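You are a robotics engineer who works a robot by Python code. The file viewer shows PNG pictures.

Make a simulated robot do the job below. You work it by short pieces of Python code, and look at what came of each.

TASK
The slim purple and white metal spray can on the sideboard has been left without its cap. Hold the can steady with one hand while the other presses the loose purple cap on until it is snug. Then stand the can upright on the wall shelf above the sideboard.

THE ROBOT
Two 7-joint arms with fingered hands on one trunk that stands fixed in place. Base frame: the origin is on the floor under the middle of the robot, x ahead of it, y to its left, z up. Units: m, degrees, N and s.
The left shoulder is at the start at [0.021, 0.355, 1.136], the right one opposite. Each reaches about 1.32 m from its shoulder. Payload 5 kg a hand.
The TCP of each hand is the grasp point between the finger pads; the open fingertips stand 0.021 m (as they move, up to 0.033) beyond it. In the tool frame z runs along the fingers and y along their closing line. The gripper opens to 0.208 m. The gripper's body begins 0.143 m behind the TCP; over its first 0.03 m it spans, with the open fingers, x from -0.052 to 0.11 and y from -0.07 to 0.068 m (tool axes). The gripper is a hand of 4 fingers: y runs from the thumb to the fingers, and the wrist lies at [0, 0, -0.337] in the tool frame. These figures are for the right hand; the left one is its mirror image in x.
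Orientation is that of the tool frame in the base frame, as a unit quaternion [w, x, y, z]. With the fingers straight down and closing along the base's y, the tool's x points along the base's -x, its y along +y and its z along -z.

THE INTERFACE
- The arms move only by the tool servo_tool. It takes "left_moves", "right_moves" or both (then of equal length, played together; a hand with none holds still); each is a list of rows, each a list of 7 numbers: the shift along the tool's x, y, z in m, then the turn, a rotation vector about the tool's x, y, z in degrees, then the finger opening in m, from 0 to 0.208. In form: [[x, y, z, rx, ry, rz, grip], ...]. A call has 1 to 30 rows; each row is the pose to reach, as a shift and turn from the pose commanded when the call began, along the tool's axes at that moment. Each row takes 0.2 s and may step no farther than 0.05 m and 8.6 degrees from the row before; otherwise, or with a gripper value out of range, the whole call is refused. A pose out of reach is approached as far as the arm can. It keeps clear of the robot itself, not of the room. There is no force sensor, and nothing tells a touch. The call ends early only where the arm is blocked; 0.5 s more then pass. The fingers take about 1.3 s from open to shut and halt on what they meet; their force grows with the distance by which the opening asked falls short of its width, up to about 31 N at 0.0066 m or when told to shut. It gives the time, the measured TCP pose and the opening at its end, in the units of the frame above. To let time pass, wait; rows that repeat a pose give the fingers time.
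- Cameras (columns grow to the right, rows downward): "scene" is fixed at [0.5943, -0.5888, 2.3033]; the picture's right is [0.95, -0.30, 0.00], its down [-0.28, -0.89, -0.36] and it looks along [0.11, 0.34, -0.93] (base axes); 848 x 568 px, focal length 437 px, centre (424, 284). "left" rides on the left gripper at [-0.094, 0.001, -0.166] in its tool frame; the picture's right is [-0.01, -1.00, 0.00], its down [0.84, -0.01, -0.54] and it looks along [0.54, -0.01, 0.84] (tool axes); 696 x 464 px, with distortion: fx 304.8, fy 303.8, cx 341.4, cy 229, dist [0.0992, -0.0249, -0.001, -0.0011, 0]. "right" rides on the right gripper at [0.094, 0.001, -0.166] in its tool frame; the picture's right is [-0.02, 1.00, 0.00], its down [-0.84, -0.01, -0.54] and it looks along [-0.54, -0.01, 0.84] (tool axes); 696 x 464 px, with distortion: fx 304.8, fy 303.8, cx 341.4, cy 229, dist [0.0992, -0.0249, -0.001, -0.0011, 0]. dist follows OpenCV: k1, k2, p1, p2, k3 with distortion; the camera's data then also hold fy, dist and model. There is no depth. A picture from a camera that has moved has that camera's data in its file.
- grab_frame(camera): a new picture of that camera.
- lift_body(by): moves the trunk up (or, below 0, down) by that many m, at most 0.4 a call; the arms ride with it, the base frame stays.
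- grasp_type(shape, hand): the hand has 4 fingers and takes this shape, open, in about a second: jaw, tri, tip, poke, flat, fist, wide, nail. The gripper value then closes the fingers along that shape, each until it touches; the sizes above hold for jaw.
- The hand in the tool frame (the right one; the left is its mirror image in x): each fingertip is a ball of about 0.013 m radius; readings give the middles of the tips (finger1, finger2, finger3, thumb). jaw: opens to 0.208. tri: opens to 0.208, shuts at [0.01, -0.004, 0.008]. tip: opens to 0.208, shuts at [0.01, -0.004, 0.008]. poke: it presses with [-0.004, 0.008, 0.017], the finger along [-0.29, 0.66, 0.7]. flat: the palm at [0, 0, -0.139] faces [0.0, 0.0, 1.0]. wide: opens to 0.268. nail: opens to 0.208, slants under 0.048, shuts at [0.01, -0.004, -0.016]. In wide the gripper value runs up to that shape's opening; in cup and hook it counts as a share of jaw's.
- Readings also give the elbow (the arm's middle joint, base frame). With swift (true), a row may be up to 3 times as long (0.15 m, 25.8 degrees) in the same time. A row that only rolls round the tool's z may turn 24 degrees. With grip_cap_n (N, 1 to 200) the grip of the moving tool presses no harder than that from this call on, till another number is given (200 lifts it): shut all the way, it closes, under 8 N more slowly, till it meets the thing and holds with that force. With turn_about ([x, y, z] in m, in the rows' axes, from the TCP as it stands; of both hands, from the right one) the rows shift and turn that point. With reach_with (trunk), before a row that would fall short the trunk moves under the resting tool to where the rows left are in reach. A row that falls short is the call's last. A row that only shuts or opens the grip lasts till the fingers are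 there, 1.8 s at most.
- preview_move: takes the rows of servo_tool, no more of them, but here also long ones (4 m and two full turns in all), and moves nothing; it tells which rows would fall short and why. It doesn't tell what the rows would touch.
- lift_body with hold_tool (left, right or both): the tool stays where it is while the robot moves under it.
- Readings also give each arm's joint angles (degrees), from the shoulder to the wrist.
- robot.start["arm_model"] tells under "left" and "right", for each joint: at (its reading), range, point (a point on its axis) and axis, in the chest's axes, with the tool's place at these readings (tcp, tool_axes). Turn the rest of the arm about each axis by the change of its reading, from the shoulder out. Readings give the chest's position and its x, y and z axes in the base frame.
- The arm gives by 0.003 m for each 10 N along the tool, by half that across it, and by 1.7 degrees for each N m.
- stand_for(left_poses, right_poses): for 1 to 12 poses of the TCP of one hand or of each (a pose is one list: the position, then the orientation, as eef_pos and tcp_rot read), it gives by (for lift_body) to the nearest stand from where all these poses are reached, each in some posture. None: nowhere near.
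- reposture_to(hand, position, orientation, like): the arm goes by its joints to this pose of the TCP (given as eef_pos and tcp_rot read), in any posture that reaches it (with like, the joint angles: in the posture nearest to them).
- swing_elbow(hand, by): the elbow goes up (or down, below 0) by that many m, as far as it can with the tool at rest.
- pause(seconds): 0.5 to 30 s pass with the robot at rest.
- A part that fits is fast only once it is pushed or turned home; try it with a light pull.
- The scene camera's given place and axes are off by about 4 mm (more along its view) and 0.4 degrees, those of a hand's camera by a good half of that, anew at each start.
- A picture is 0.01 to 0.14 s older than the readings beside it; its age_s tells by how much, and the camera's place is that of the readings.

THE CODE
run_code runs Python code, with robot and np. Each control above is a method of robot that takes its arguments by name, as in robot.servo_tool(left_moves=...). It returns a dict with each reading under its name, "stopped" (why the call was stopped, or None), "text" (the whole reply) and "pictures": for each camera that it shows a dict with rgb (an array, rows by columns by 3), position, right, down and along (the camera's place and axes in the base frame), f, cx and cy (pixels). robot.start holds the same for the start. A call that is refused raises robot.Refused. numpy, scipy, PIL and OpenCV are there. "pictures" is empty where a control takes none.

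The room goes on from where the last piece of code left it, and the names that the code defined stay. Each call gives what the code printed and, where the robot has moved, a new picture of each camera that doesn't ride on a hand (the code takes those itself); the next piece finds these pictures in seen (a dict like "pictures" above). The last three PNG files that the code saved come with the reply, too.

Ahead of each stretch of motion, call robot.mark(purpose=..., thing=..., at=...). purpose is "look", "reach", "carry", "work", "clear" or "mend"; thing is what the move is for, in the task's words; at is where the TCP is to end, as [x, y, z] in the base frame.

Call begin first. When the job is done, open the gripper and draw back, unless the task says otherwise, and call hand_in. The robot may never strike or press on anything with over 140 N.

Request:
begin()

```text
The code runs in /workdir/runs/start0.
time: 0.0
left_eef_pos: [0.505, 0.2678, 1.4702]
left_tcp_rot: [-0.001, -0.061, 0.998, 0.0]
left_finger_gap: 0.2076
left_shape: jaw
left_fingertips: [[-0.0289, 0.1164, 0.0082], [0.0285, 0.1177, 0.0091], [0.0292, -0.1174, 0.0073], [-0.0291, -0.1166, 0.008]]
left_joint angles: [160.9, 25.1, -119.5, 73.2, -32.4, 115.2, -38.7]
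left_elbow: [0.1953, 0.5408, 1.5792]
right_eef_pos: [0.4483, -0.1301, 1.5247]
right_tcp_rot: [0.0, -0.061, 0.998, 0.0]
right_finger_gap: 0.2075
right_shape: jaw
right_fingertips: [[0.0289, 0.1158, 0.0098], [-0.0288, 0.1156, 0.0093], [-0.0296, -0.1163, 0.0084], [0.0299, -0.1164, 0.0085]]
right_joint angles: [168.7, 8.9, -128.5, 63.6, -16.0, 115.2, 126.7]
right_elbow: [0.1456, -0.4055, 1.6298]
trunk travel left (down, up): [-0.513, 0.108]
chest position: [0.0015, 0.0002, 1.1355]
chest axes: [[1.0, 0.0, -0.0036], [0.0, 1.0, 0.0], [0.0036, 0.0, 1.0]]
at 0 s; pictures: scene
```

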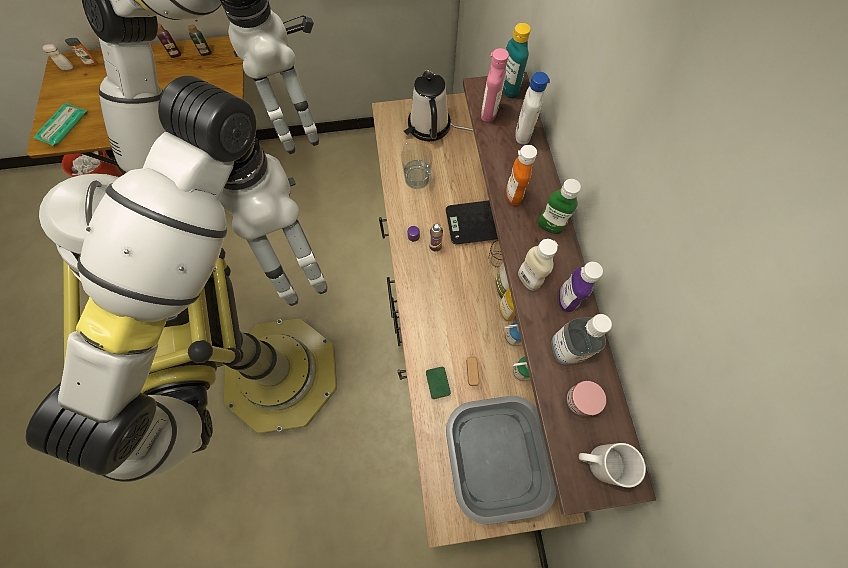

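```python
from PIL import Image
import json
print(robot.start.keys())
print({k:(v if k!='pictures' else None) for k,v in robot.start.items()})
P={}
for c in ['scene','left','right']:
    r=robot.grab_frame(camera=c)
    P[c]=r['pictures'][c]
    print(c,{k:v for k,v in P[c].items() if k!='rgb'})
Image.fromarray(P['left']['rgb']).save('l.png')
Image.fromarray(P['right']['rgb']).save('r.png')
im=Image.fromarray(P['scene']['rgb'])
im.crop((370,170,510,290)).resize((1120,960),Image.BICUBIC).save('s.png')
```

```text
dict_keys(['stopped', 'text', 'time', 'left_eef_pos', 'left_tcp_rot', 'left_finger_gap', 'left_shape', 'left_fingertips', 'left_joint angles', 'left_elbow', 'right_eef_pos', 'right_tcp_rot', 'right_finger_gap', 'right_shape', 'right_fingertips', 'right_joint angles', 'right_elbow', 'trunk travel left (down, up)', 'chest position', 'chest axes', 'pictures', 'arm_model'])
{'stopped': None, 'text': 'time: 0.0\nleft_eef_pos: [0.505, 0.2678, 1.4702]\nleft_tcp_rot: [-0.001, -0.061, 0.998, 0.0]\nleft_finger_gap: 0.2076\nleft_shape: jaw\nleft_fingertips: [[-0.0289, 0.1164, 0.0082], [0.0285, 0.1177, 0.0091], [0.0292, -0.1174, 0.0073], [-0.0291, -0.1166, 0.008]]\nleft_joint angles: [160.9, 25.1, -119.5, 73.2, -32.4, 115.2, -38.7]\nleft_elbow: [0.1953, 0.5408, 1.5792]\nright_eef_pos: [0.4483, -0.1301, 1.5247]\nright_tcp_rot: [0.0, -0.061, 0.998, 0.0]\nright_finger_gap: 0.2075\nright_shape: jaw\nright_fingertips: [[0.0289, 0.1158, 0.0098], [-0.0288, 0.1156, 0.0093], [-0.0296, -0.1163, 0.0084], [0.0299, -0.1164, 0.0085]]\nright_joint angles: [168.7, 8.9, -128.5, 63.6, -16.0, 115.2, 126.7]\nright_elbow: [0.1456, -0.4055, 1.6298]\ntrunk travel left (down, up): [-0.513, 0.108]\nchest position: [0.0015, 0.0002, 1.1355]\nchest axes: [[1.0, 0.0, -0.0036], [0.0, 1.0, 0.0], [0.0036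, 0.0, 1.0]]', 'time': 0.0, 'left_eef_pos': [0.505, 0.2678, 1.4702], 'left_tcp_rot': [-0.001, -0.061, 0.998, 0.0], 'left_finger_gap': 0.2076, 'left_shape': 'jaw', 'left_fingertips': [[-0.0289, 0.1164, 0.0082], [0.0285, 0.1177, 0.0091], [0.0292, -0.1174, 0.0073], [-0.0291, -0.1166, 0.008]], 'left_joint angles': [160.9, 25.1, -119.5, 73.2, -32.4, 115.2, -38.7], 'left_elbow': [0.1953, 0.5408, 1.5792], 'right_eef_pos': [0.4483, -0.1301, 1.5247], 'right_tcp_rot': [0.0, -0.061, 0.998, 0.0], 'right_finger_gap': 0.2075, 'right_shape': 'jaw', 'right_fingertips': [[0.0289, 0.1158, 0.0098], [-0.0288, 0.1156, 0.0093], [-0.0296, -0.1163, 0.0084], [0.0299, -0.1164, 0.0085]], 'right_joint angles': [168.7, 8.9, -128.5, 63.6, -16.0, 115.2, 126.7], 'right_elbow': [0.1456, -0.4055, 1.6298], 'trunk travel left (down, up)': [-0.513, 0.108], 'chest position': [0.0015, 0.0002, 1.1355], 'chest axes': [[1.0, 0.0, -0.0036], [0.0, 1.0, 0.0], [0.0036, 0.0, 1.0]], 'pictures': None, 'arm_model': {'left': {'at': [160.94, 25.08, -119.48, 73.16, -32.37, 115.16, -38.72], 'range': [[-66.0, 170.0], [-23.0, 147.0], [-147.0, 147.0], [2.0, 144.0], [-164.0, 164.0], [-115.0, 115.0], [-172.0, 172.0]], 'point': [[0.02, 0.2686, 0.0], [0.02, 0.3553, 0.0], [0.0653, 0.4201, 0.1309], [0.1926, 0.542, 0.4432], [0.2941, 0.4705, 0.5361], [0.5008, 0.2684, 0.6729], [0.501, 0.2684, 0.6179]], 'axis': [[0.0, -1.0, 0.0], [-0.9451, 0.0, 0.3267], [-0.2959, -0.4239, -0.856], [0.7546, 0.4457, -0.4815], [-0.6462, 0.6319, -0.4279], [0.6982, 0.7159, 0.0027], [-0.0041, 0.0002, 1.0]], 'slides': [False, False, False, False, False, False, False], 'tcp': [0.5021, 0.2683, 0.3358], 'tool_axes': [[-0.9925, -0.1219, -0.004], [-0.1219, 0.9925, -0.0007], [0.0041, -0.0002, -1.0]]}, 'right': {'at': [168.71, 8.87, -128.45, 63.59, -16.04, 115.16, 126.67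], 'range': [[-66.0, 170.0], [-23.0, 147.0], [-147.0, 147.0], [2.0, 144.0], [-164.0, 164.0], [-115.0, 115.0], [-172.0, 172.0]], 'point': [[0.02, -0.2686, 0.0], [0.02, -0.3553, 0.0], [0.0496, -0.3789, 0.1481], [0.1421, -0.4052, 0.4936], [0.2365, -0.3291, 0.5904], [0.4455, -0.1294, 0.7273], [0.4457, -0.1293, 0.6723]], 'axis': [[0.0, -1.0, 0.0], [0.9806, 0.0, -0.1958], [0.1934, -0.1542, 0.9689], [-0.7492, 0.6144, 0.2474], [0.6534, 0.6244, 0.428], [-0.69, 0.7238, -0.0025], [0.0039, 0.0003, -1.0]], 'slides': [False, False, False, False, False, False, False], 'tcp': [0.4468, -0.1292, 0.3901], 'tool_axes': [[-0.9926, -0.1212, -0.0039], [-0.1212, 0.9926, -0.0001], [0.0039, 0.0003, -1.0]]}}}
scene {'position': array([ 0.5943, -0.5888,  2.3033]), 'right': array([ 0.955 , -0.2965,  0.    ]), 'down': array([-0.2765, -0.8906, -0.3611]), 'along': array([ 0.1071,  0.3449, -0.9325]), 'f': 437.0, 'cx': 424.0, 'cy': 284.0, 'age_s': 0.112}
left {'position': array([0.5982, 0.281 , 1.6362]), 'right': array([ 1.357e-01, -9.908e-01,  6.000e-04]), 'down': array([-0.834 , -0.1138,  0.5398]), 'along': array([-0.5348, -0.0738, -0.8418]), 'f': 304.8, 'cx': 341.4, 'cy': 229.0, 'fy': 303.8, 'dist': array([ 0.0992, -0.0249, -0.001 , -0.0011,  0.    ]), 'model': 'radial', 'age_s': 0.099}
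right {'position': array([ 0.355 , -0.1394,  1.6912]), 'right': array([-0.1082,  0.9941,  0.0011]), 'down': array([0.8385, 0.0906, 0.5373]), 'along': array([ 0.5341,  0.059 , -0.8434]), 'f': 304.8, 'cx': 341.4, 'cy': 229.0, 'fy': 303.8, 'dist': array([ 0.0992, -0.0249, -0.001 , -0.0011,  0.    ]), 'model': 'radial', 'age_s': 0.086}
at 0 s; pictures: l.png, r.png, s.png
```

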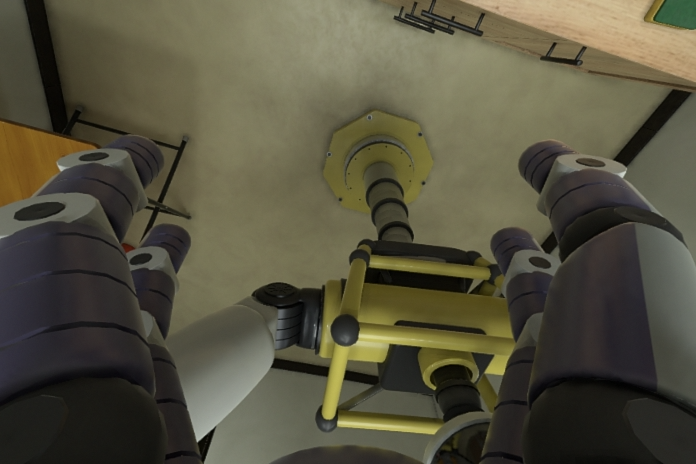

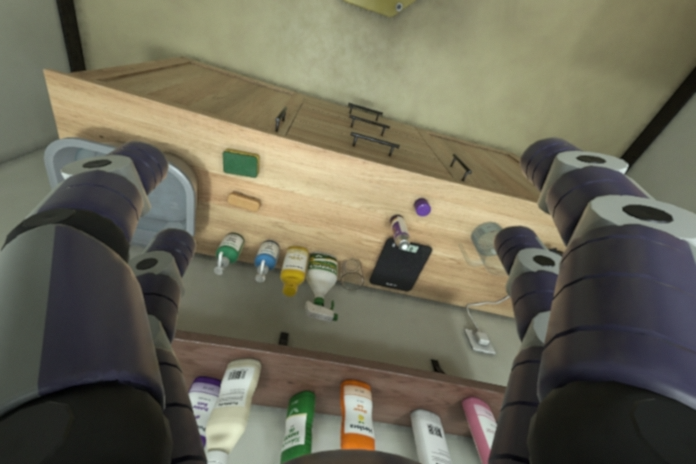

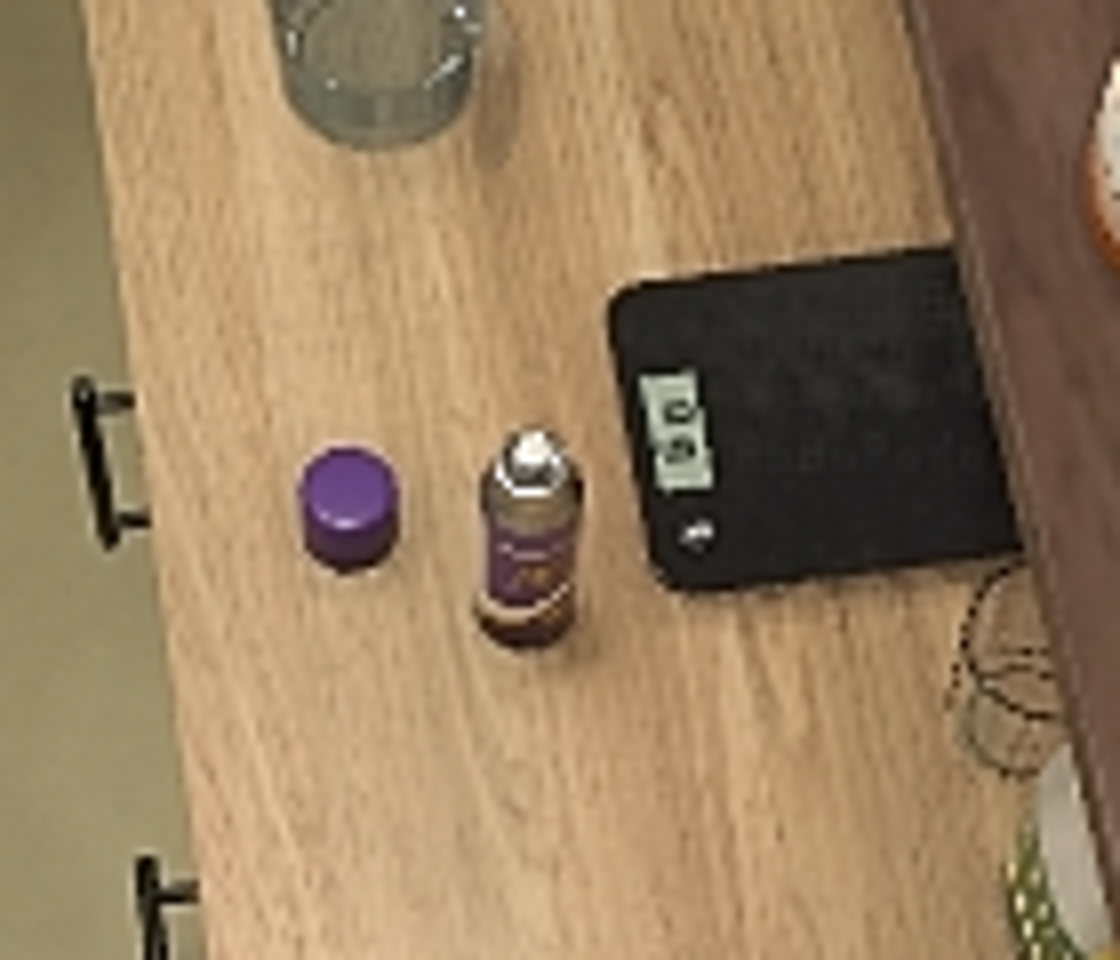

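```python
import cv2
from scipy.spatial.transform import Rotation as R
def ray(p,u,v):
    if 'dist' in p:
        K=np.array([[p['f'],0,p['cx']],[0,p['fy'],p['cy']],[0,0,1]])
        x,y=cv2.undistortPoints(np.array([[[u,v]]],float),K,np.array(p['dist']))[0,0]
    else:
        x,y=(u-p['cx'])/p['f'],(v-p['cy'])/p['f']
    d=x*np.array(p['right'])+y*np.array(p['down'])+np.array(p['along'])
    return np.array(p['position']),d/np.linalg.norm(d)
def proj(p,X):
    X=np.atleast_2d(X)-np.array(p['position'])
    c=np.stack([X@p['right'],X@p['down'],X@p['along']],1)
    if 'dist' in p:
        K=np.array([[p['f'],0,p['cx']],[0,p['fy'],p['cy']],[0,0,1]])
        return cv2.projectPoints(c,np.zeros(3),np.zeros(3),K,np.array(p['dist']))[0][:,0]
    return np.stack([p['cx']+p['f']*c[:,0]/c[:,2],p['cy']+p['f']*c[:,1]/c[:,2]],1)
def tri(*obs):
    A=np.zeros((3,3));b=np.zeros(3);rs=[]
    for p,u,v in obs:
        o,d=ray(p,u,v);M=np.eye(3)-np.outer(d,d);A+=M;b+=M@o;rs.append((o,M))
    X=np.linalg.solve(A,b)
    return X.round(4),[round(float(np.linalg.norm(M@(X-o))),4) for o,M in rs]
def onz(p,u,v,z):
    o,d=ray(p,u,v);return (o+d*(z-o[2])/d[2]).round(4)
def crop(p,box,s,name,grid=True):
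    from PIL import ImageDraw
    im=Image.fromarray(p['rgb'] if isinstance(p,dict) else p).crop(box)
    im=im.resize((im.width*s,im.height*s),Image.BICUBIC)
    if grid:
        d=ImageDraw.Draw(im)
        st=10 if s>=6 else 20 if s>=3 else 50
        for u in range((box[0]//st+1)*st,box[2],st):
            x=(u-box[0]+.5)*s;d.line([x,0,x,8],fill='red');d.text((x+2,8),str(u),fill='red')
        for v in range((box[1]//st+1)*st,box[3],st):
            y=(v-box[1]+.5)*s;d.line([0,y,8,y],fill='red');d.text((10,y-4),str(v),fill='red')
    im.save(name);return im
P0=dict(P)
crop(P['right'],(350,170,470,300),8,'a.png')
crop(P['scene'],(440,10,670,290),4,'b.png')
crop(P['right'],(160,300,520,464),3,'c.png')
```

```text
at 0 s; pictures: a.png, b.png, c.png
```

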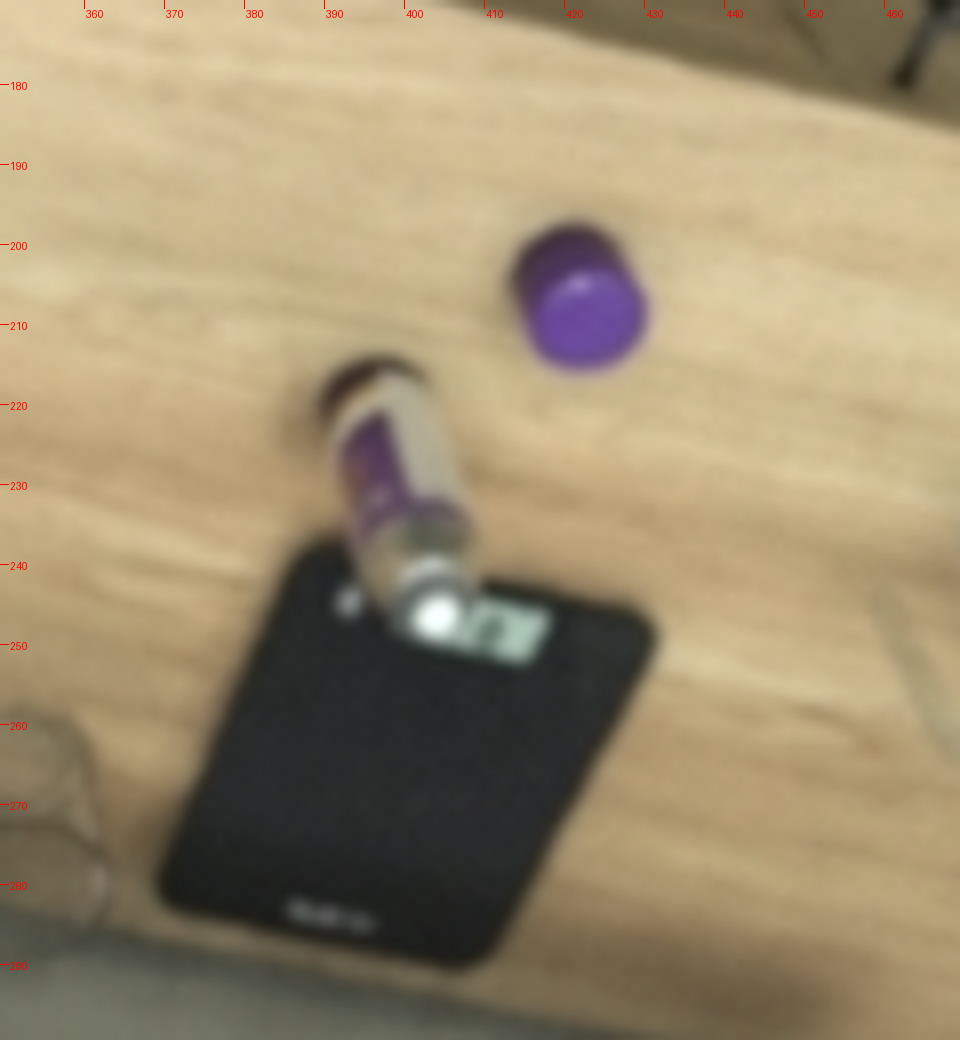

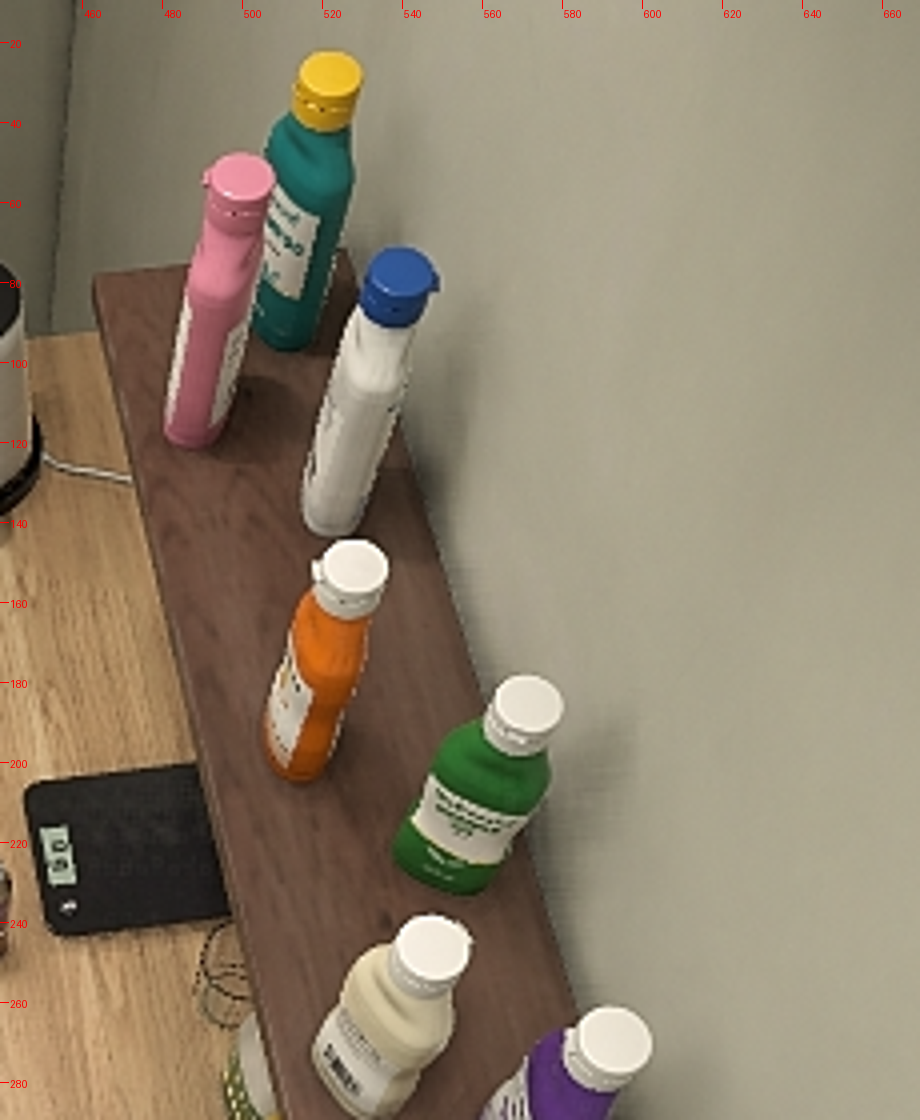

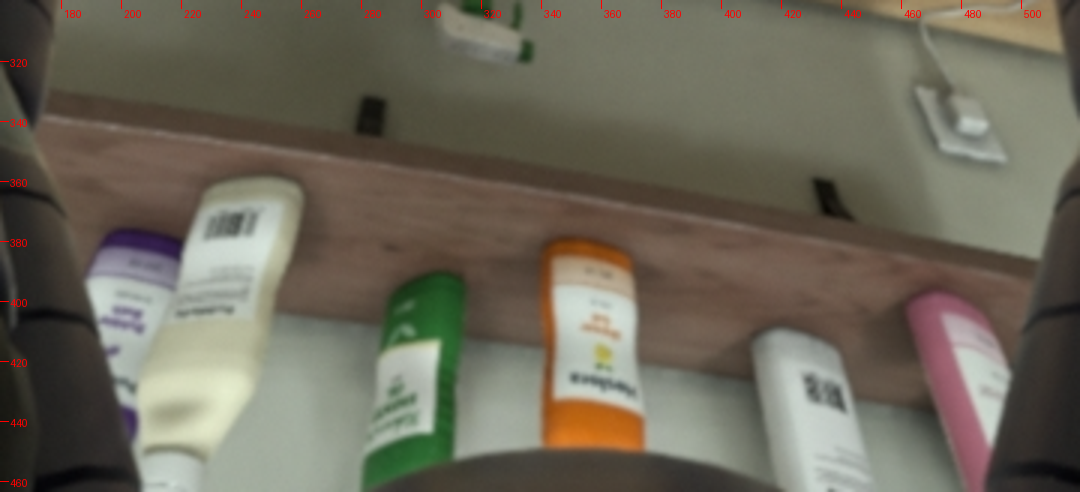

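```python
S,Rr=P0['scene'],P0['right']
def sc(x,y): return (370+x/8-.5,170+y/8-.5)
def rc(x,y): return (350+x/8-.5,170+y/8-.5)
print('cap top',tri((S,*sc(349,488)),(Rr,*rc(588,319))))
print('nozzle',tri((S,*sc(533,447)),(Rr,*rc(436,617))))
print('scale btn',tri((S,*sc(697,532)),(Rr,*rc(348,602))))
print('scale disp',tri((S,*sc(693,373)),(Rr,*rc(530,662))))
print('sponge',tri((S,438,381.5),(Rr,240.5,164)))
print('corner',tri((S,430,547),(Rr,43,69)))
print('knot',tri((S,440+386/4-.5,10+920/4-.5),(Rr,160+388/3-.5,300+248/3-.5)))
crop(S,(490,220,670,530),4,'a.png')
crop(S,(360,60,500,300),5,'b.png')
```

```text
cap top (array([0.7853, 0.1633, 0.855 ]), [0.0, 0.0])
nozzle (array([0.8512, 0.0977, 0.9724]), [0.0002, 0.0002])
scale btn (array([0.9364, 0.1006, 0.8423]), [0.0011, 0.0011])
scale disp (array([0.9641, 0.1864, 0.8349]), [0.0019, 0.0019])
sponge (array([ 0.7039, -0.3916,  0.8413]), [0.0001, 0.0001])
corner (array([ 0.5337, -0.8421,  0.8129]), [0.0008, 0.0008])
knot (array([ 1.0236, -0.1828,  1.2905]), [0.0006, 0.0006])
at 0 s; pictures: a.png, b.png
```

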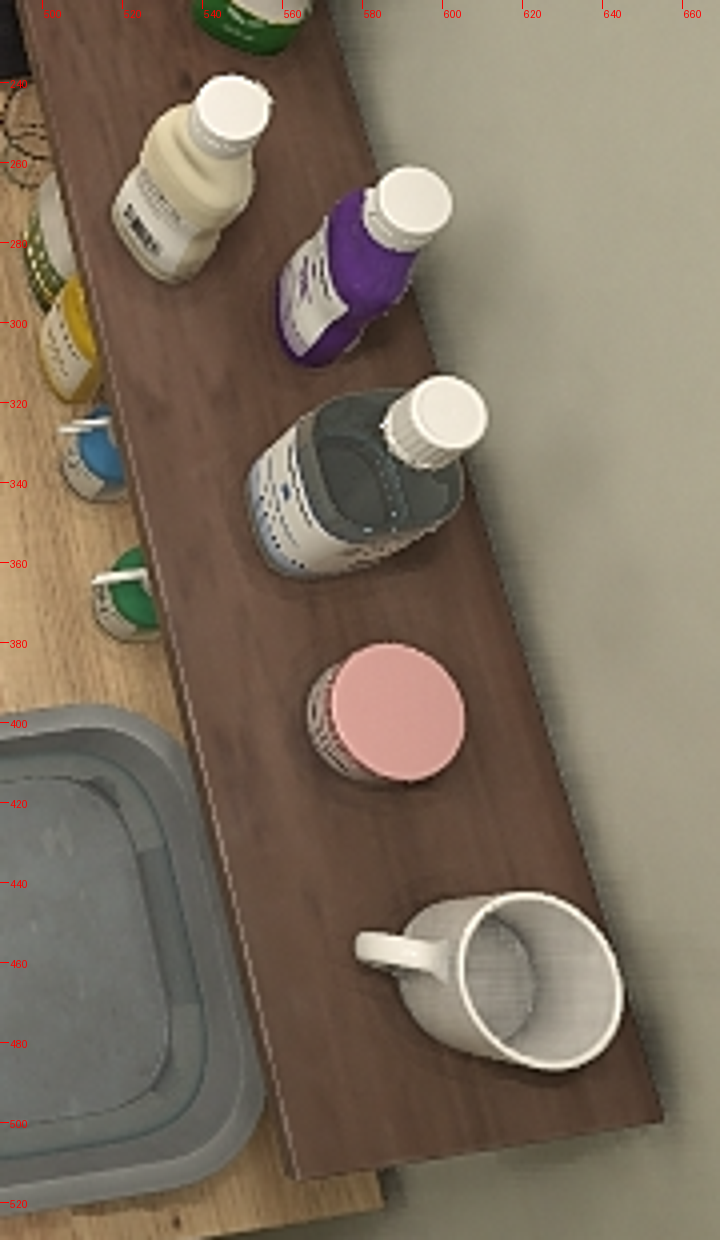

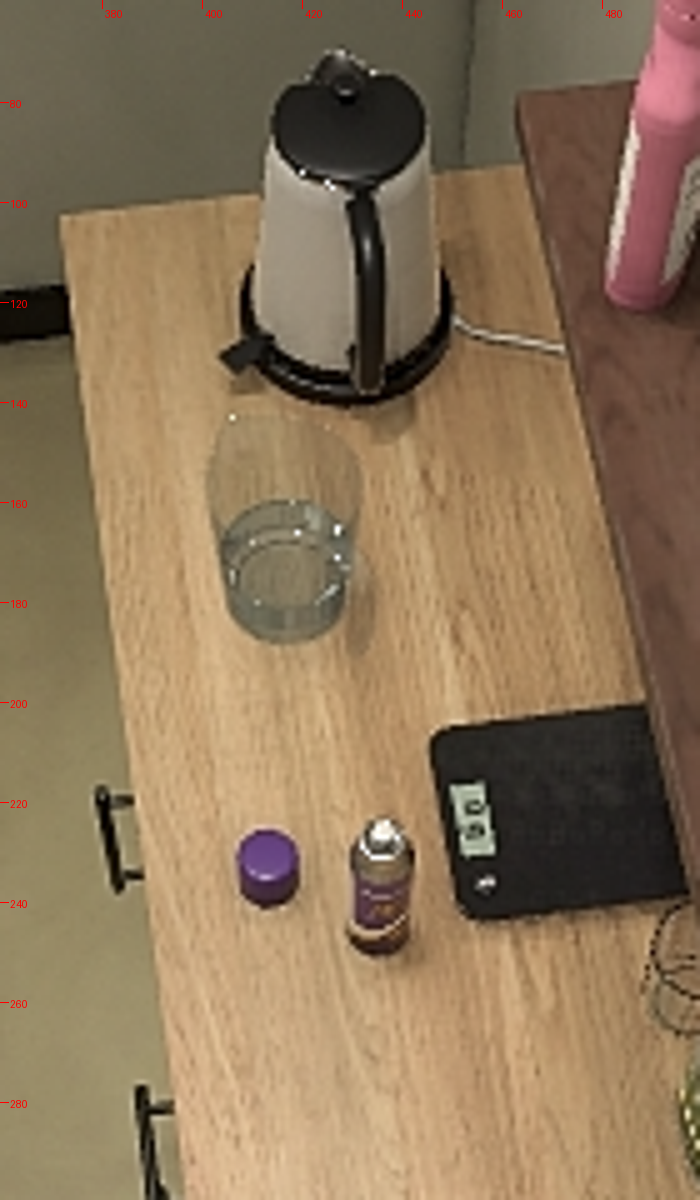

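```python
zt=0.815
for n,u,v in [('fl',372,102),('fr',430,547),('br',585,521),('glass',417,174),('kettle',429,122),('scaleFL',446,206),('scaleFR',453,243),('can',435.3,244.5),('cap',413,235)]:
    print(n,onz(S,u,v,zt))
for u,v in [(43,69),(400,170),(469,185.5),(350,284),(420,298)]:print('R',u,v,onz(Rr,u,v,zt))
for zs in [1.28,1.29,1.30]:
  print(zs)
  for n,u,v in [('fl',463,78),('fr',563.5,514),('br',655,500),('bl',526,72)]:
    print(' ',n,onz(S,u,v,zs))
  for u,v in [(175,338),(340,361),(500,393),(255,404),(400,426)]:print('  R',u,v,onz(Rr,u,v,zs))
```

```text
fl [0.801  0.8405 0.815 ]
fr [ 0.5345 -0.8414  0.815 ]
br [ 1.0019 -0.915   0.815 ]
glass [0.8797 0.426  0.815 ]
kettle [1.0053 0.6629 0.815 ]
scaleFL [0.945  0.2495 0.815 ]
scaleFR [0.9196 0.0882 0.815 ]
can [0.8536 0.1021 0.815 ]
cap [0.7846 0.1657 0.815 ]
R 43 69 [ 0.5325 -0.8407  0.815 ]
R 400 170 [0.6806 0.0747 0.815 ]
R 469 185.5 [0.7096 0.2952 0.815 ]
R 350 284 [ 1.1562 -0.0181  0.815 ]
R 420 298 [1.1983 0.2649 0.815 ]
1.28
  fl [1.0275 0.4023 1.28  ]
  fr [ 0.8372 -0.788   1.28  ]
  br [ 1.032  -0.8209  1.28  ]
  bl [1.2215 0.3675 1.28  ]
  R 175 338 [ 0.9063 -0.4101  1.28  ]
  R 340 361 [ 0.9535 -0.0768  1.28  ]
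  R 500 393 [1.0214 0.2997 1.28  ]
  R 255 404 [ 1.1342 -0.2623  1.28  ]
  R 400 426 [1.1982 0.1046 1.28  ]
1.29
  fl [1.0232 0.3926 1.29  ]
  fr [ 0.8348 -0.786   1.29  ]
  br [ 1.0278 -0.8187  1.29  ]
  bl [1.2153 0.3582 1.29  ]
  R 175 338 [ 0.8929 -0.4036  1.29  ]
  R 340 361 [ 0.9389 -0.0783  1.29  ]
  R 500 393 [1.0052 0.289  1.29  ]
  R 255 404 [ 1.1152 -0.2593  1.29  ]
  R 400 426 [1.1777 0.0986 1.29  ]
1.3
  fl [1.019  0.3829 1.3   ]
  fr [ 0.8324 -0.7841  1.3   ]
  br [ 1.0235 -0.8164  1.3   ]
  bl [1.2092 0.3488 1.3   ]
  R 175 338 [ 0.8795 -0.397   1.3   ]
  R 340 361 [ 0.9244 -0.0798  1.3   ]
  R 500 393 [0.989  0.2783 1.3   ]
  R 255 404 [ 1.0963 -0.2563  1.3   ]
  R 400 426 [1.1572 0.0927 1.3   ]
at 0 s; pictures: none, as the robot has not moved
```

```python
th=np.radians(-9.0)
A=np.array([np.cos(th),np.sin(th),0]);B=np.array([-np.sin(th),np.cos(th),0]);Z=np.array([0,0,1.])
def ab(X):X=np.array(X);return np.array([X@A,X@B,X[2]]).round(4)
def fab(a,b,z):return a*A+b*B+z*Z
zs=1.286
from PIL import ImageDraw
def ortho(p,z,ar,br,res,name):
    aa=np.arange(ar[1],ar[0],-res);bb=np.arange(br[1],br[0],-res)
    G=aa[:,None,None]*A+bb[None,:,None]*B+z*Z
    uv=proj(p,G.reshape(-1,3)).reshape(len(aa),len(bb),2).astype(np.float32)
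    im=Image.fromarray(cv2.remap(p['rgb'],uv[...,0],uv[...,1],cv2.INTER_CUBIC));d=ImageDraw.Draw(im)
    for b in np.arange(np.ceil(br[0]*20)/20,br[1],.05):
        x=(br[1]-b)/res;d.line([x,im.height-10,x,im.height],fill='red');d.text((x+2,im.height-22),'%.2f'%b,fill='red')
    for a in np.arange(np.ceil(ar[0]*20)/20,ar[1],.05):
        y=(ar[1]-a)/res;d.line([0,y,10,y],fill='red');d.text((12,y-5),'%.2f'%a,fill='red')
    im.save(name)
ortho(S,zs,(0.9,1.25),(-0.7,0.6),0.001,'a.png')
ortho(Rr,zs,(0.9,1.25),(-0.7,0.6),0.001,'b.png')
def quat(M):
    q=R.from_matrix(M).as_quat();return [q[3],q[0],q[1],q[2]]
def mat(q):return R.from_quat([q[1],q[2],q[3],q[0]]).as_matrix()
def side(head,tilt):
    h,t=np.radians([head,tilt])
    z=np.array([np.cos(h)*np.cos(t),np.sin(h)*np.cos(t),-np.sin(t)])
    x=np.array([np.cos(h)*np.sin(t),np.sin(h)*np.sin(t),np.cos(t)])
    return np.stack([x,np.cross(z,x),z],1)
def down(xhead):
    h=np.radians(xhead);x=np.array([np.cos(h),np.sin(h),0]);z=np.array([0,0,-1.])
    return np.stack([x,np.cross(z,x),z],1)
st=robot.start
def rel(p0,M0,p,M,g):
    return list(M0.T@(np.array(p)-p0))+list(np.degrees(R.from_matrix(M0.T@M).as_rotvec()))+[g]
cmd={h:(np.array(st[h+'_eef_pos']),mat(st[h+'_tcp_rot'])) for h in ['left','right']}
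can=np.array([0.852,0.099,zt]);cap=np.array([0.785,0.164,zt])
for hd in [10,30]:
    M=side(hd,10)
    r=robot.preview_move(right_moves=[rel(*cmd['right'],can+[0,0,.058]-0.13*M[:,2]+[0,0,.03],M,.1),rel(*cmd['right'],can+[0,0,.058],M,.1)])
    print(hd,r['text'])
for xh in [136,187,316,300]:
    M=down(xh)
    r=robot.preview_move(left_moves=[rel(*cmd['left'],cap+[0,0,.2],M,.1),rel(*cmd['left'],cap+[0,0,.025],M,.1),rel(*cmd['left'],cap+[0,0,.22],M,.1),rel(*cmd['left'],can+[0,0,.22],M,.1),rel(*cmd['left'],can+[0,0,.14],M,.1)])
    print(xh,r['text'])
```

```text
10 every row is in reach
right fingertips at the last pose, as now bent (base frame): [[0.887, -0.012, 0.9], [0.877, -0.014, 0.843], [0.837, 0.215, 0.843], [0.846, 0.217, 0.9]]
30 every row is in reach
right fingertips at the last pose, as now bent (base frame): [[0.923, 0.006, 0.9], [0.914, 0.001, 0.843], [0.799, 0.202, 0.843], [0.806, 0.208, 0.9]]
136 every row is in reach
left fingertips at the last pose, as now bent (base frame): [[0.955, 0.164, 0.948], [0.913, 0.204, 0.948], [0.75, 0.035, 0.947], [0.792, -0.005, 0.947]]
187 every row is in reach
left fingertips at the last pose, as now bent (base frame): [[0.867, 0.219, 0.947], [0.81, 0.212, 0.947], [0.838, -0.02, 0.947], [0.896, -0.013, 0.947]]
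316 every row is in reach
left fingertips at the last pose, as now bent (base frame): [[0.75, 0.035, 0.947], [0.792, -0.005, 0.947], [0.955, 0.164, 0.948], [0.913, 0.204, 0.948]]
300 every row is in reach
left fingertips at the last pose, as now bent (base frame): [[0.737, 0.066, 0.947], [0.766, 0.016, 0.947], [0.968, 0.133, 0.948], [0.939, 0.183, 0.948]]
at 0 s; pictures: scene, a.png, b.png
```

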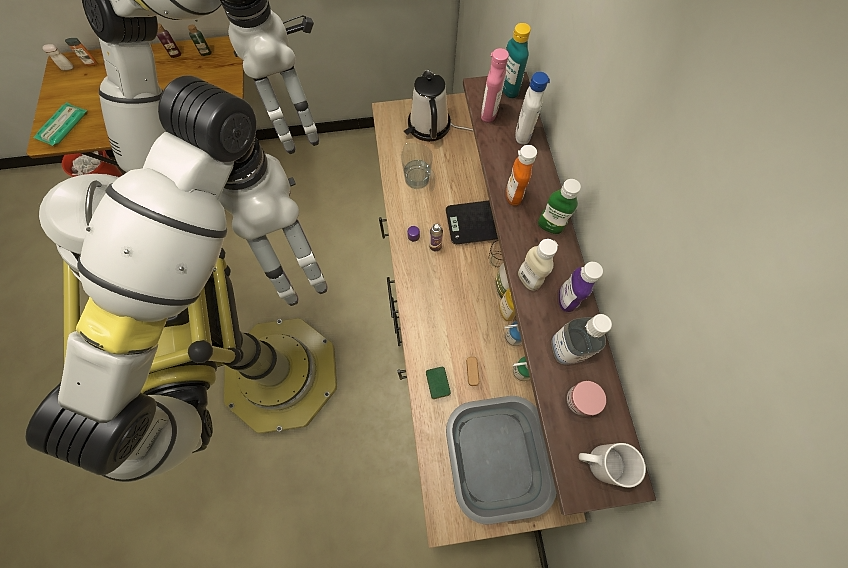

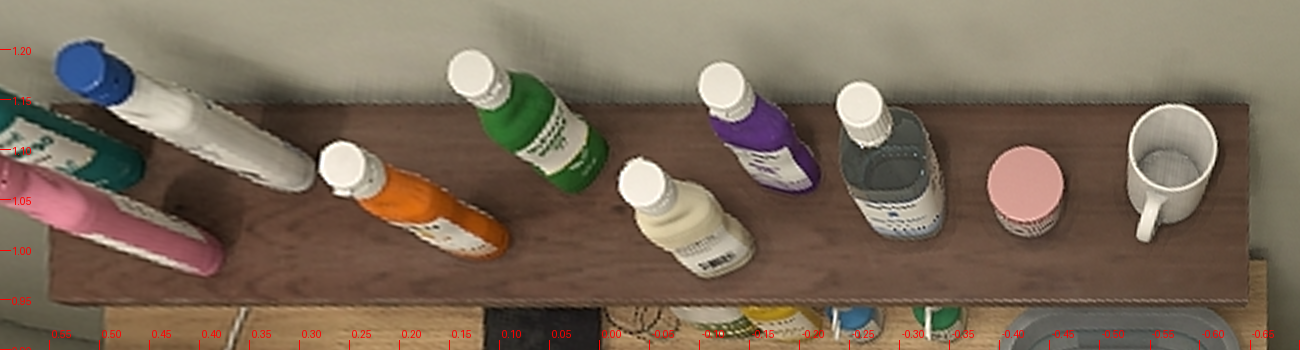

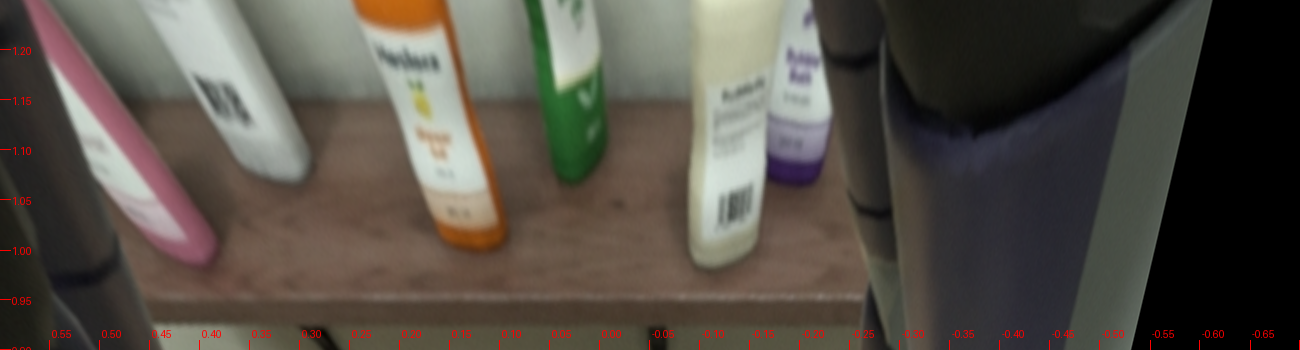

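```python
robot.mark(purpose='reach',thing='purple cap',at=[0.785,0.164,0.845])
r=robot.grasp_type(shape='tri',hand='left')
print(r['text'])
def grab(c):
    return robot.grab_frame(camera=c)['pictures'][c]
L=grab('left');Image.fromarray(L['rgb']).save('l.png')
```

```text
time: 0.9
left_eef_pos: [0.505, 0.2679, 1.4702]
left_tcp_rot: [-0.001, -0.061, 0.998, 0.0]
left_finger_gap: 0.2076
left_shape: tri
left_fingertips: [[-0.0289, 0.1164, 0.0082], [0.0285, 0.1177, 0.0091], [0.0292, -0.1174, 0.0073], [-0.0291, -0.1166, 0.008]]
left_joint angles: [160.9, 25.1, -119.5, 73.2, -32.4, 115.2, -38.7]
left_elbow: [0.1953, 0.5408, 1.5792]
right_eef_pos: [0.4483, -0.1301, 1.5247]
right_tcp_rot: [0.0, -0.061, 0.998, 0.0]
right_finger_gap: 0.2075
right_shape: jaw
right_fingertips: [[0.0289, 0.1158, 0.0098], [-0.0288, 0.1156, 0.0093], [-0.0296, -0.1163, 0.0084], [0.0299, -0.1164, 0.0085]]
right_joint angles: [168.7, 8.9, -128.5, 63.6, -16.0, 115.2, 126.7]
right_elbow: [0.1456, -0.4055, 1.6298]
trunk travel left (down, up): [-0.513, 0.108]
chest position: [0.0015, 0.0002, 1.1355]
chest axes: [[1.0, 0.0, -0.0036], [0.0, 1.0, 0.0], [0.0036, 0.0, 1.0]]
at 1 s; pictures: scene, l.png
```

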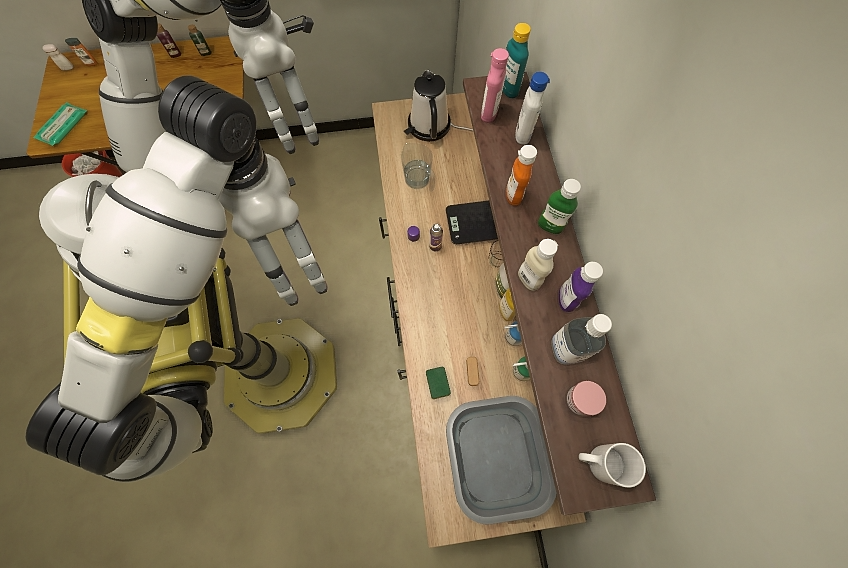

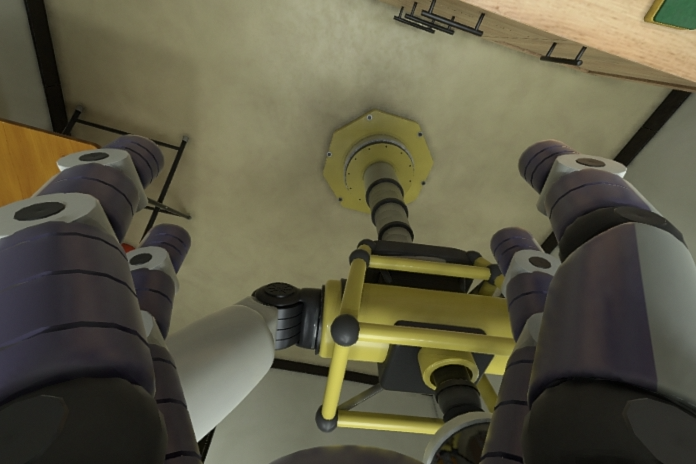

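```python
from scipy.interpolate import CubicSpline, PchipInterpolator
grip={'left':0.208,'right':0.208}
def ease(n):
    # trapezoid speed profile
    w=np.minimum(1,np.minimum(np.arange(1,n+1),np.arange(n,0,-1))/ (min(3,max(1,n//3))+0.0) )
    return np.cumsum(w)/w.sum()
def orient_path(M0,M1,sign=None):
    z0,z1=M0[:,2],M1[:,2]
    ax=np.cross(z0,z1);s=np.linalg.norm(ax)
    rv=ax/s*np.arctan2(s,z0@z1) if s>1e-9 else np.zeros(3)
    Mp=R.from_rotvec(rv).as_matrix()@M0
    D=Mp.T@M1;roll=np.arctan2(D[1,0],D[0,0])
    if sign and np.sign(roll)!=sign: roll+=sign*2*np.pi
    return (lambda t:R.from_rotvec(rv*t).as_matrix()@M0@R.from_rotvec([0,0,roll*t]).as_matrix()),np.degrees(roll)
def path(h,pts,M1,g1,n,sign=None,rot=(0,1),gr=(0,1),lin=False):
    p0,M0=cmd[h]
    Pn=np.array([p0]+[np.array(p,float) for p in pts])
    d=np.r_[0,np.cumsum(np.linalg.norm(np.diff(Pn,axis=0),axis=1)+1e-9)];d/=d[-1]
    f=PchipInterpolator(d,Pn)
    of,roll=orient_path(M0,M1 if M1 is not None else M0,sign)
    out=[]
    for t in (np.arange(1,n+1)/n if lin else ease(n)):
        tr=np.clip((t-rot[0])/(rot[1]-rot[0]),0,1);tg=np.clip((t-gr[0])/(gr[1]-gr[0]),0,1)
        out.append((f(t),of(tr),grip[h]+(g1-grip[h])*tg))
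    return out
def rows(h,pl):
    p0,M0=cmd[h];return [[float(x) for x in rel(p0,M0,p,M,g)] for p,M,g in pl]
def steps(h,pl):
    pp=[cmd[h]]+[(p,M) for p,M,g in pl]
    return (round(max(np.linalg.norm(a[0]-b[0]) for a,b in zip(pp,pp[1:])),4),round(max(np.degrees(R.from_matrix(a[1].T@b[1]).magnitude()) for a,b in zip(pp,pp[1:])),2))
def pv(**k):
    for h in k:print(h,'max step',steps(h,k[h]))
    print(robot.preview_move(**{h+'_moves':rows(h,k[h]) for h in k})['text'])
last=None
def go(extra={},**k):
    global last
    r=robot.servo_tool(**{h+'_moves':rows(h,k[h]) for h in k},**extra)
    last=r
    for h in k:
        cmd[h]=(np.array(k[h][-1][0]),k[h][-1][1]);grip[h]=k[h][-1][2]
    print(r['text']);print('stopped',r['stopped'])
    for h in cmd:
        print(h,'err mm',((np.array(r[h+'_eef_pos'])-cmd[h][0])*1000).round(1),'deg',np.degrees(R.from_matrix(mat(r[h+'_tcp_rot'])@cmd[h][1].T).as_rotvec()).round(2))
    return r
MR=side(35,10);ML=down(316)
gR=can+[0,0,.058]
preR=gR-0.22*MR[:,2]+[0,0,.015]
preL=cap+[0,0,0.19]-ML@np.array([-0.01,-0.004,0])
print(preR,preL,orient_path(cmd['right'][1],MR,-1)[1],orient_path(cmd['left'][1],ML)[1])
n=28
plR=path('right',[[0.60,-0.11,1.2],preR],MR,0.10,n,sign=-1)
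plL=path('left',[[0.70,0.21,1.25],preL],ML,0.085,n)
pv(left=plL,right=plR)
```

```text
[ 0.6745244  -0.02526975  0.9262026 ] [0.78941476 0.15417606 1.005     ] -208.00460947793945 -129.00460947793945
left max step (np.float64(0.0228), np.float64(4.96))
right max step (np.float64(0.0258), np.float64(8.57))
every row is in reach
left fingertips at the last pose, as now bent (base frame): [[0.688, 0.091, 0.997], [0.729, 0.05, 0.997], [0.892, 0.219, 0.997], [0.85, 0.259, 0.997]]
right fingertips at the last pose, as now bent (base frame): [[0.753, -0.111, 0.953], [0.745, -0.117, 0.896], [0.612, 0.073, 0.896], [0.619, 0.079, 0.953]]
at 1 s; pictures: scene
```

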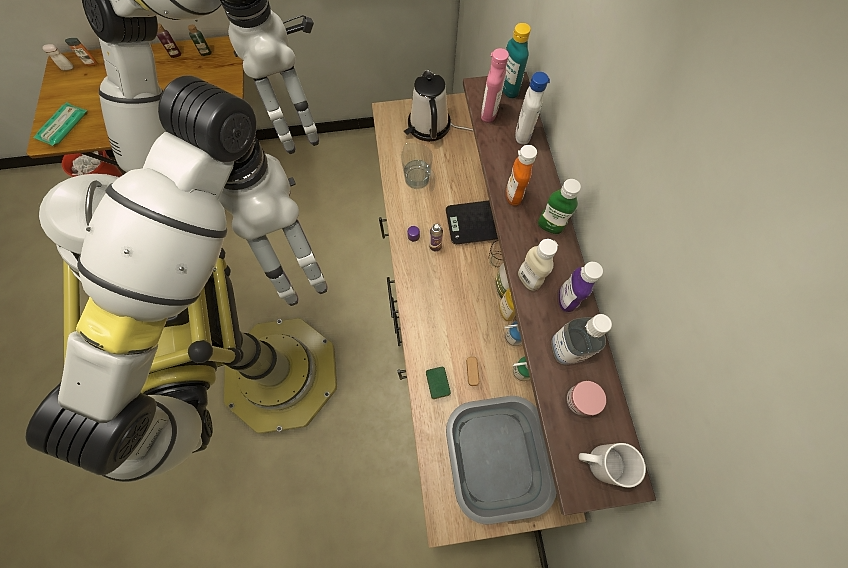

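```python
AM=robot.start['arm_model']
CH=np.array(st['chest position']);CA=np.array(st['chest axes']).T
def fk(h,q,allp=False):
    m=AM[h];Rm=np.eye(3);t=np.zeros(3);pts=[]
    for i in range(7):
        ax=np.array(m['axis'][i]);ax=ax/np.linalg.norm(ax);p=np.array(m['point'][i])
        pts.append(CH+CA@(Rm@p+t))
        Ri=R.from_rotvec(ax*np.radians(q[i]-m['at'][i])).as_matrix()
        t=t+Rm@(p-Ri@p);Rm=Rm@Ri
    p=CH+CA@(Rm@np.array(m['tcp'])+t);M=CA@Rm@np.array(m['tool_axes']).T
    return (p,M,pts) if allp else (p,M)
from scipy.optimize import least_squares
def ik(h,q0,p,M):
    lo,hi=np.array(AM[h]['range']).T
    def f(q):
        a,b=fk(h,q);return np.r_[(a-p)*1000,np.degrees(R.from_matrix(b@M.T).as_rotvec())*3,(q-q0)*0.02,(q-(lo+hi)/2)/(hi-lo)*0.5]
    s=least_squares(f,np.clip(q0,lo+.01,hi-.01),bounds=(lo,hi));return s.x,np.linalg.norm(s.fun[:6])
for sg in [-1,1]:
    pl=path('right',[[0.60,-0.11,1.2],preR],MR,0.10,30,sign=sg)
    q=np.array(AM['right']['at'])
    for i,(p,M,g) in enumerate(pl+[(gR,MR,0),(fab(.85,.26,1.2),side(15,10),0),(fab(1.0,.27,1.35),side(-5,10),0)]):
        q,e=ik('right',q,p,M)
        if i%4==1 or i>28:print(sg,i,q.round(0),round(e,1),fk('right',q,True)[2][3].round(2))
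    pv(right=pl)
```

```text
-1 1 [ 168.   12. -125.   69.  -19.  110.  122.] 0.0 [ 0.15 -0.43  1.62]
-1 5 [ 164.   24. -117.   87.  -31.   92.  101.] 0.0 [ 0.17 -0.53  1.59]
-1 9 [ 157.   34. -111.  104.  -46.   76.   81.] 0.0 [ 0.2  -0.61  1.54]
-1 13 [ 150.   41. -109.  119.  -64.   62.   62.] 0.0 [ 0.23 -0.67  1.48]
-1 17 [ 143.   46. -111.  132.  -92.   49.   50.] 0.0 [ 0.26 -0.7   1.43]
-1 21 [ 129.   47. -114.  140. -132.   48.   46.] 0.0 [ 0.32 -0.7   1.36]
-1 25 [  86.   48.  -91.  141. -164.   60.   12.] 0.1 [ 0.39 -0.71  1.11]
-1 29 [   7.   -0.  -21.  137. -164.   63.  -98.] 0.0 [ 0.11 -0.34  0.63]
-1 30 [  15.  -23.  -12.  106. -164.   52. -121.] 1.7 [ 0.18 -0.15  0.69]
-1 31 [  90.   11.  -75.  102. -164.   79.  -17.] 0.1 [ 0.53 -0.42  1.14]
-1 32 [ 102.   -6.  -73.   61. -162.   79.  -22.] 0.0 [ 0.51 -0.26  1.25]
right max step (np.float64(0.024), np.float64(7.96))
every row is in reach
right fingertips at the last pose, as now bent (base frame): [[0.753, -0.111, 0.953], [0.745, -0.117, 0.896], [0.612, 0.073, 0.896], [0.619, 0.079, 0.953]]
1 1 [ 170.   11. -129.   69.  -17.  110.  132.] 0.0 [ 0.14 -0.42  1.63]
1 5 [ 170.   21. -127.   87.  -24.   89.  159.] 0.0 [ 0.13 -0.51  1.61]
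1 9 [ 170.   25. -133.   99.  -24.   69.  172.] 24.3 [ 0.13 -0.55  1.6 ]
1 13 [ 170.   27. -146.  110.  -11.   46.  172.] 55.0 [ 0.13 -0.57  1.59]
1 17 [ 160.   40. -147.  129.   -4.    6.  172.] 74.1 [ 0.19 -0.67  1.5 ]
1 21 [ 142.   41. -128.  140.   43.  -39.  148.] 0.0 [ 0.29 -0.67  1.44]
1 25 [ 107.   44. -114.  141.   10.  -56.  172.] 0.0 [ 0.4  -0.69  1.24]
1 29 [ 68.  45. -89. 137.  -9. -57. 172.] 0.0 [ 0.38 -0.69  0.99]
1 30 [ 68.  26. -87. 106.  -9. -45. 172.] 0.0 [ 0.46 -0.55  0.96]
1 31 [ 89.  11. -75. 102.  16. -79. 163.] 0.0 [ 0.53 -0.42  1.14]
1 32 [102.  -6. -72.  61.  17. -79. 157.] 0.0 [ 0.51 -0.26  1.25]
right max step (np.float64(0.024), np.float64(6.13))
right hand would fall short: row 9, 10, 11, 12, 13, 14, 15, 16, 17, 18, 19, 20, 21, 22, 23, 24, 25, 26, 27, 28, 29, 30 (row 9: joint 1, 7 at its end (1 is at the shoulder); short by 0.019 m and 5.0 degrees; another posture of the arm reaches the last pose; with reach_with the robot looks for a place from which the rows are in reach)
right fingertips at the last pose, as now bent (base frame): [[0.753, -0.111, 0.953], [0.745, -0.117, 0.896], [0.612, 0.073, 0.896], [0.619, 0.079, 0.953]]
at 1 s; pictures: scene
```

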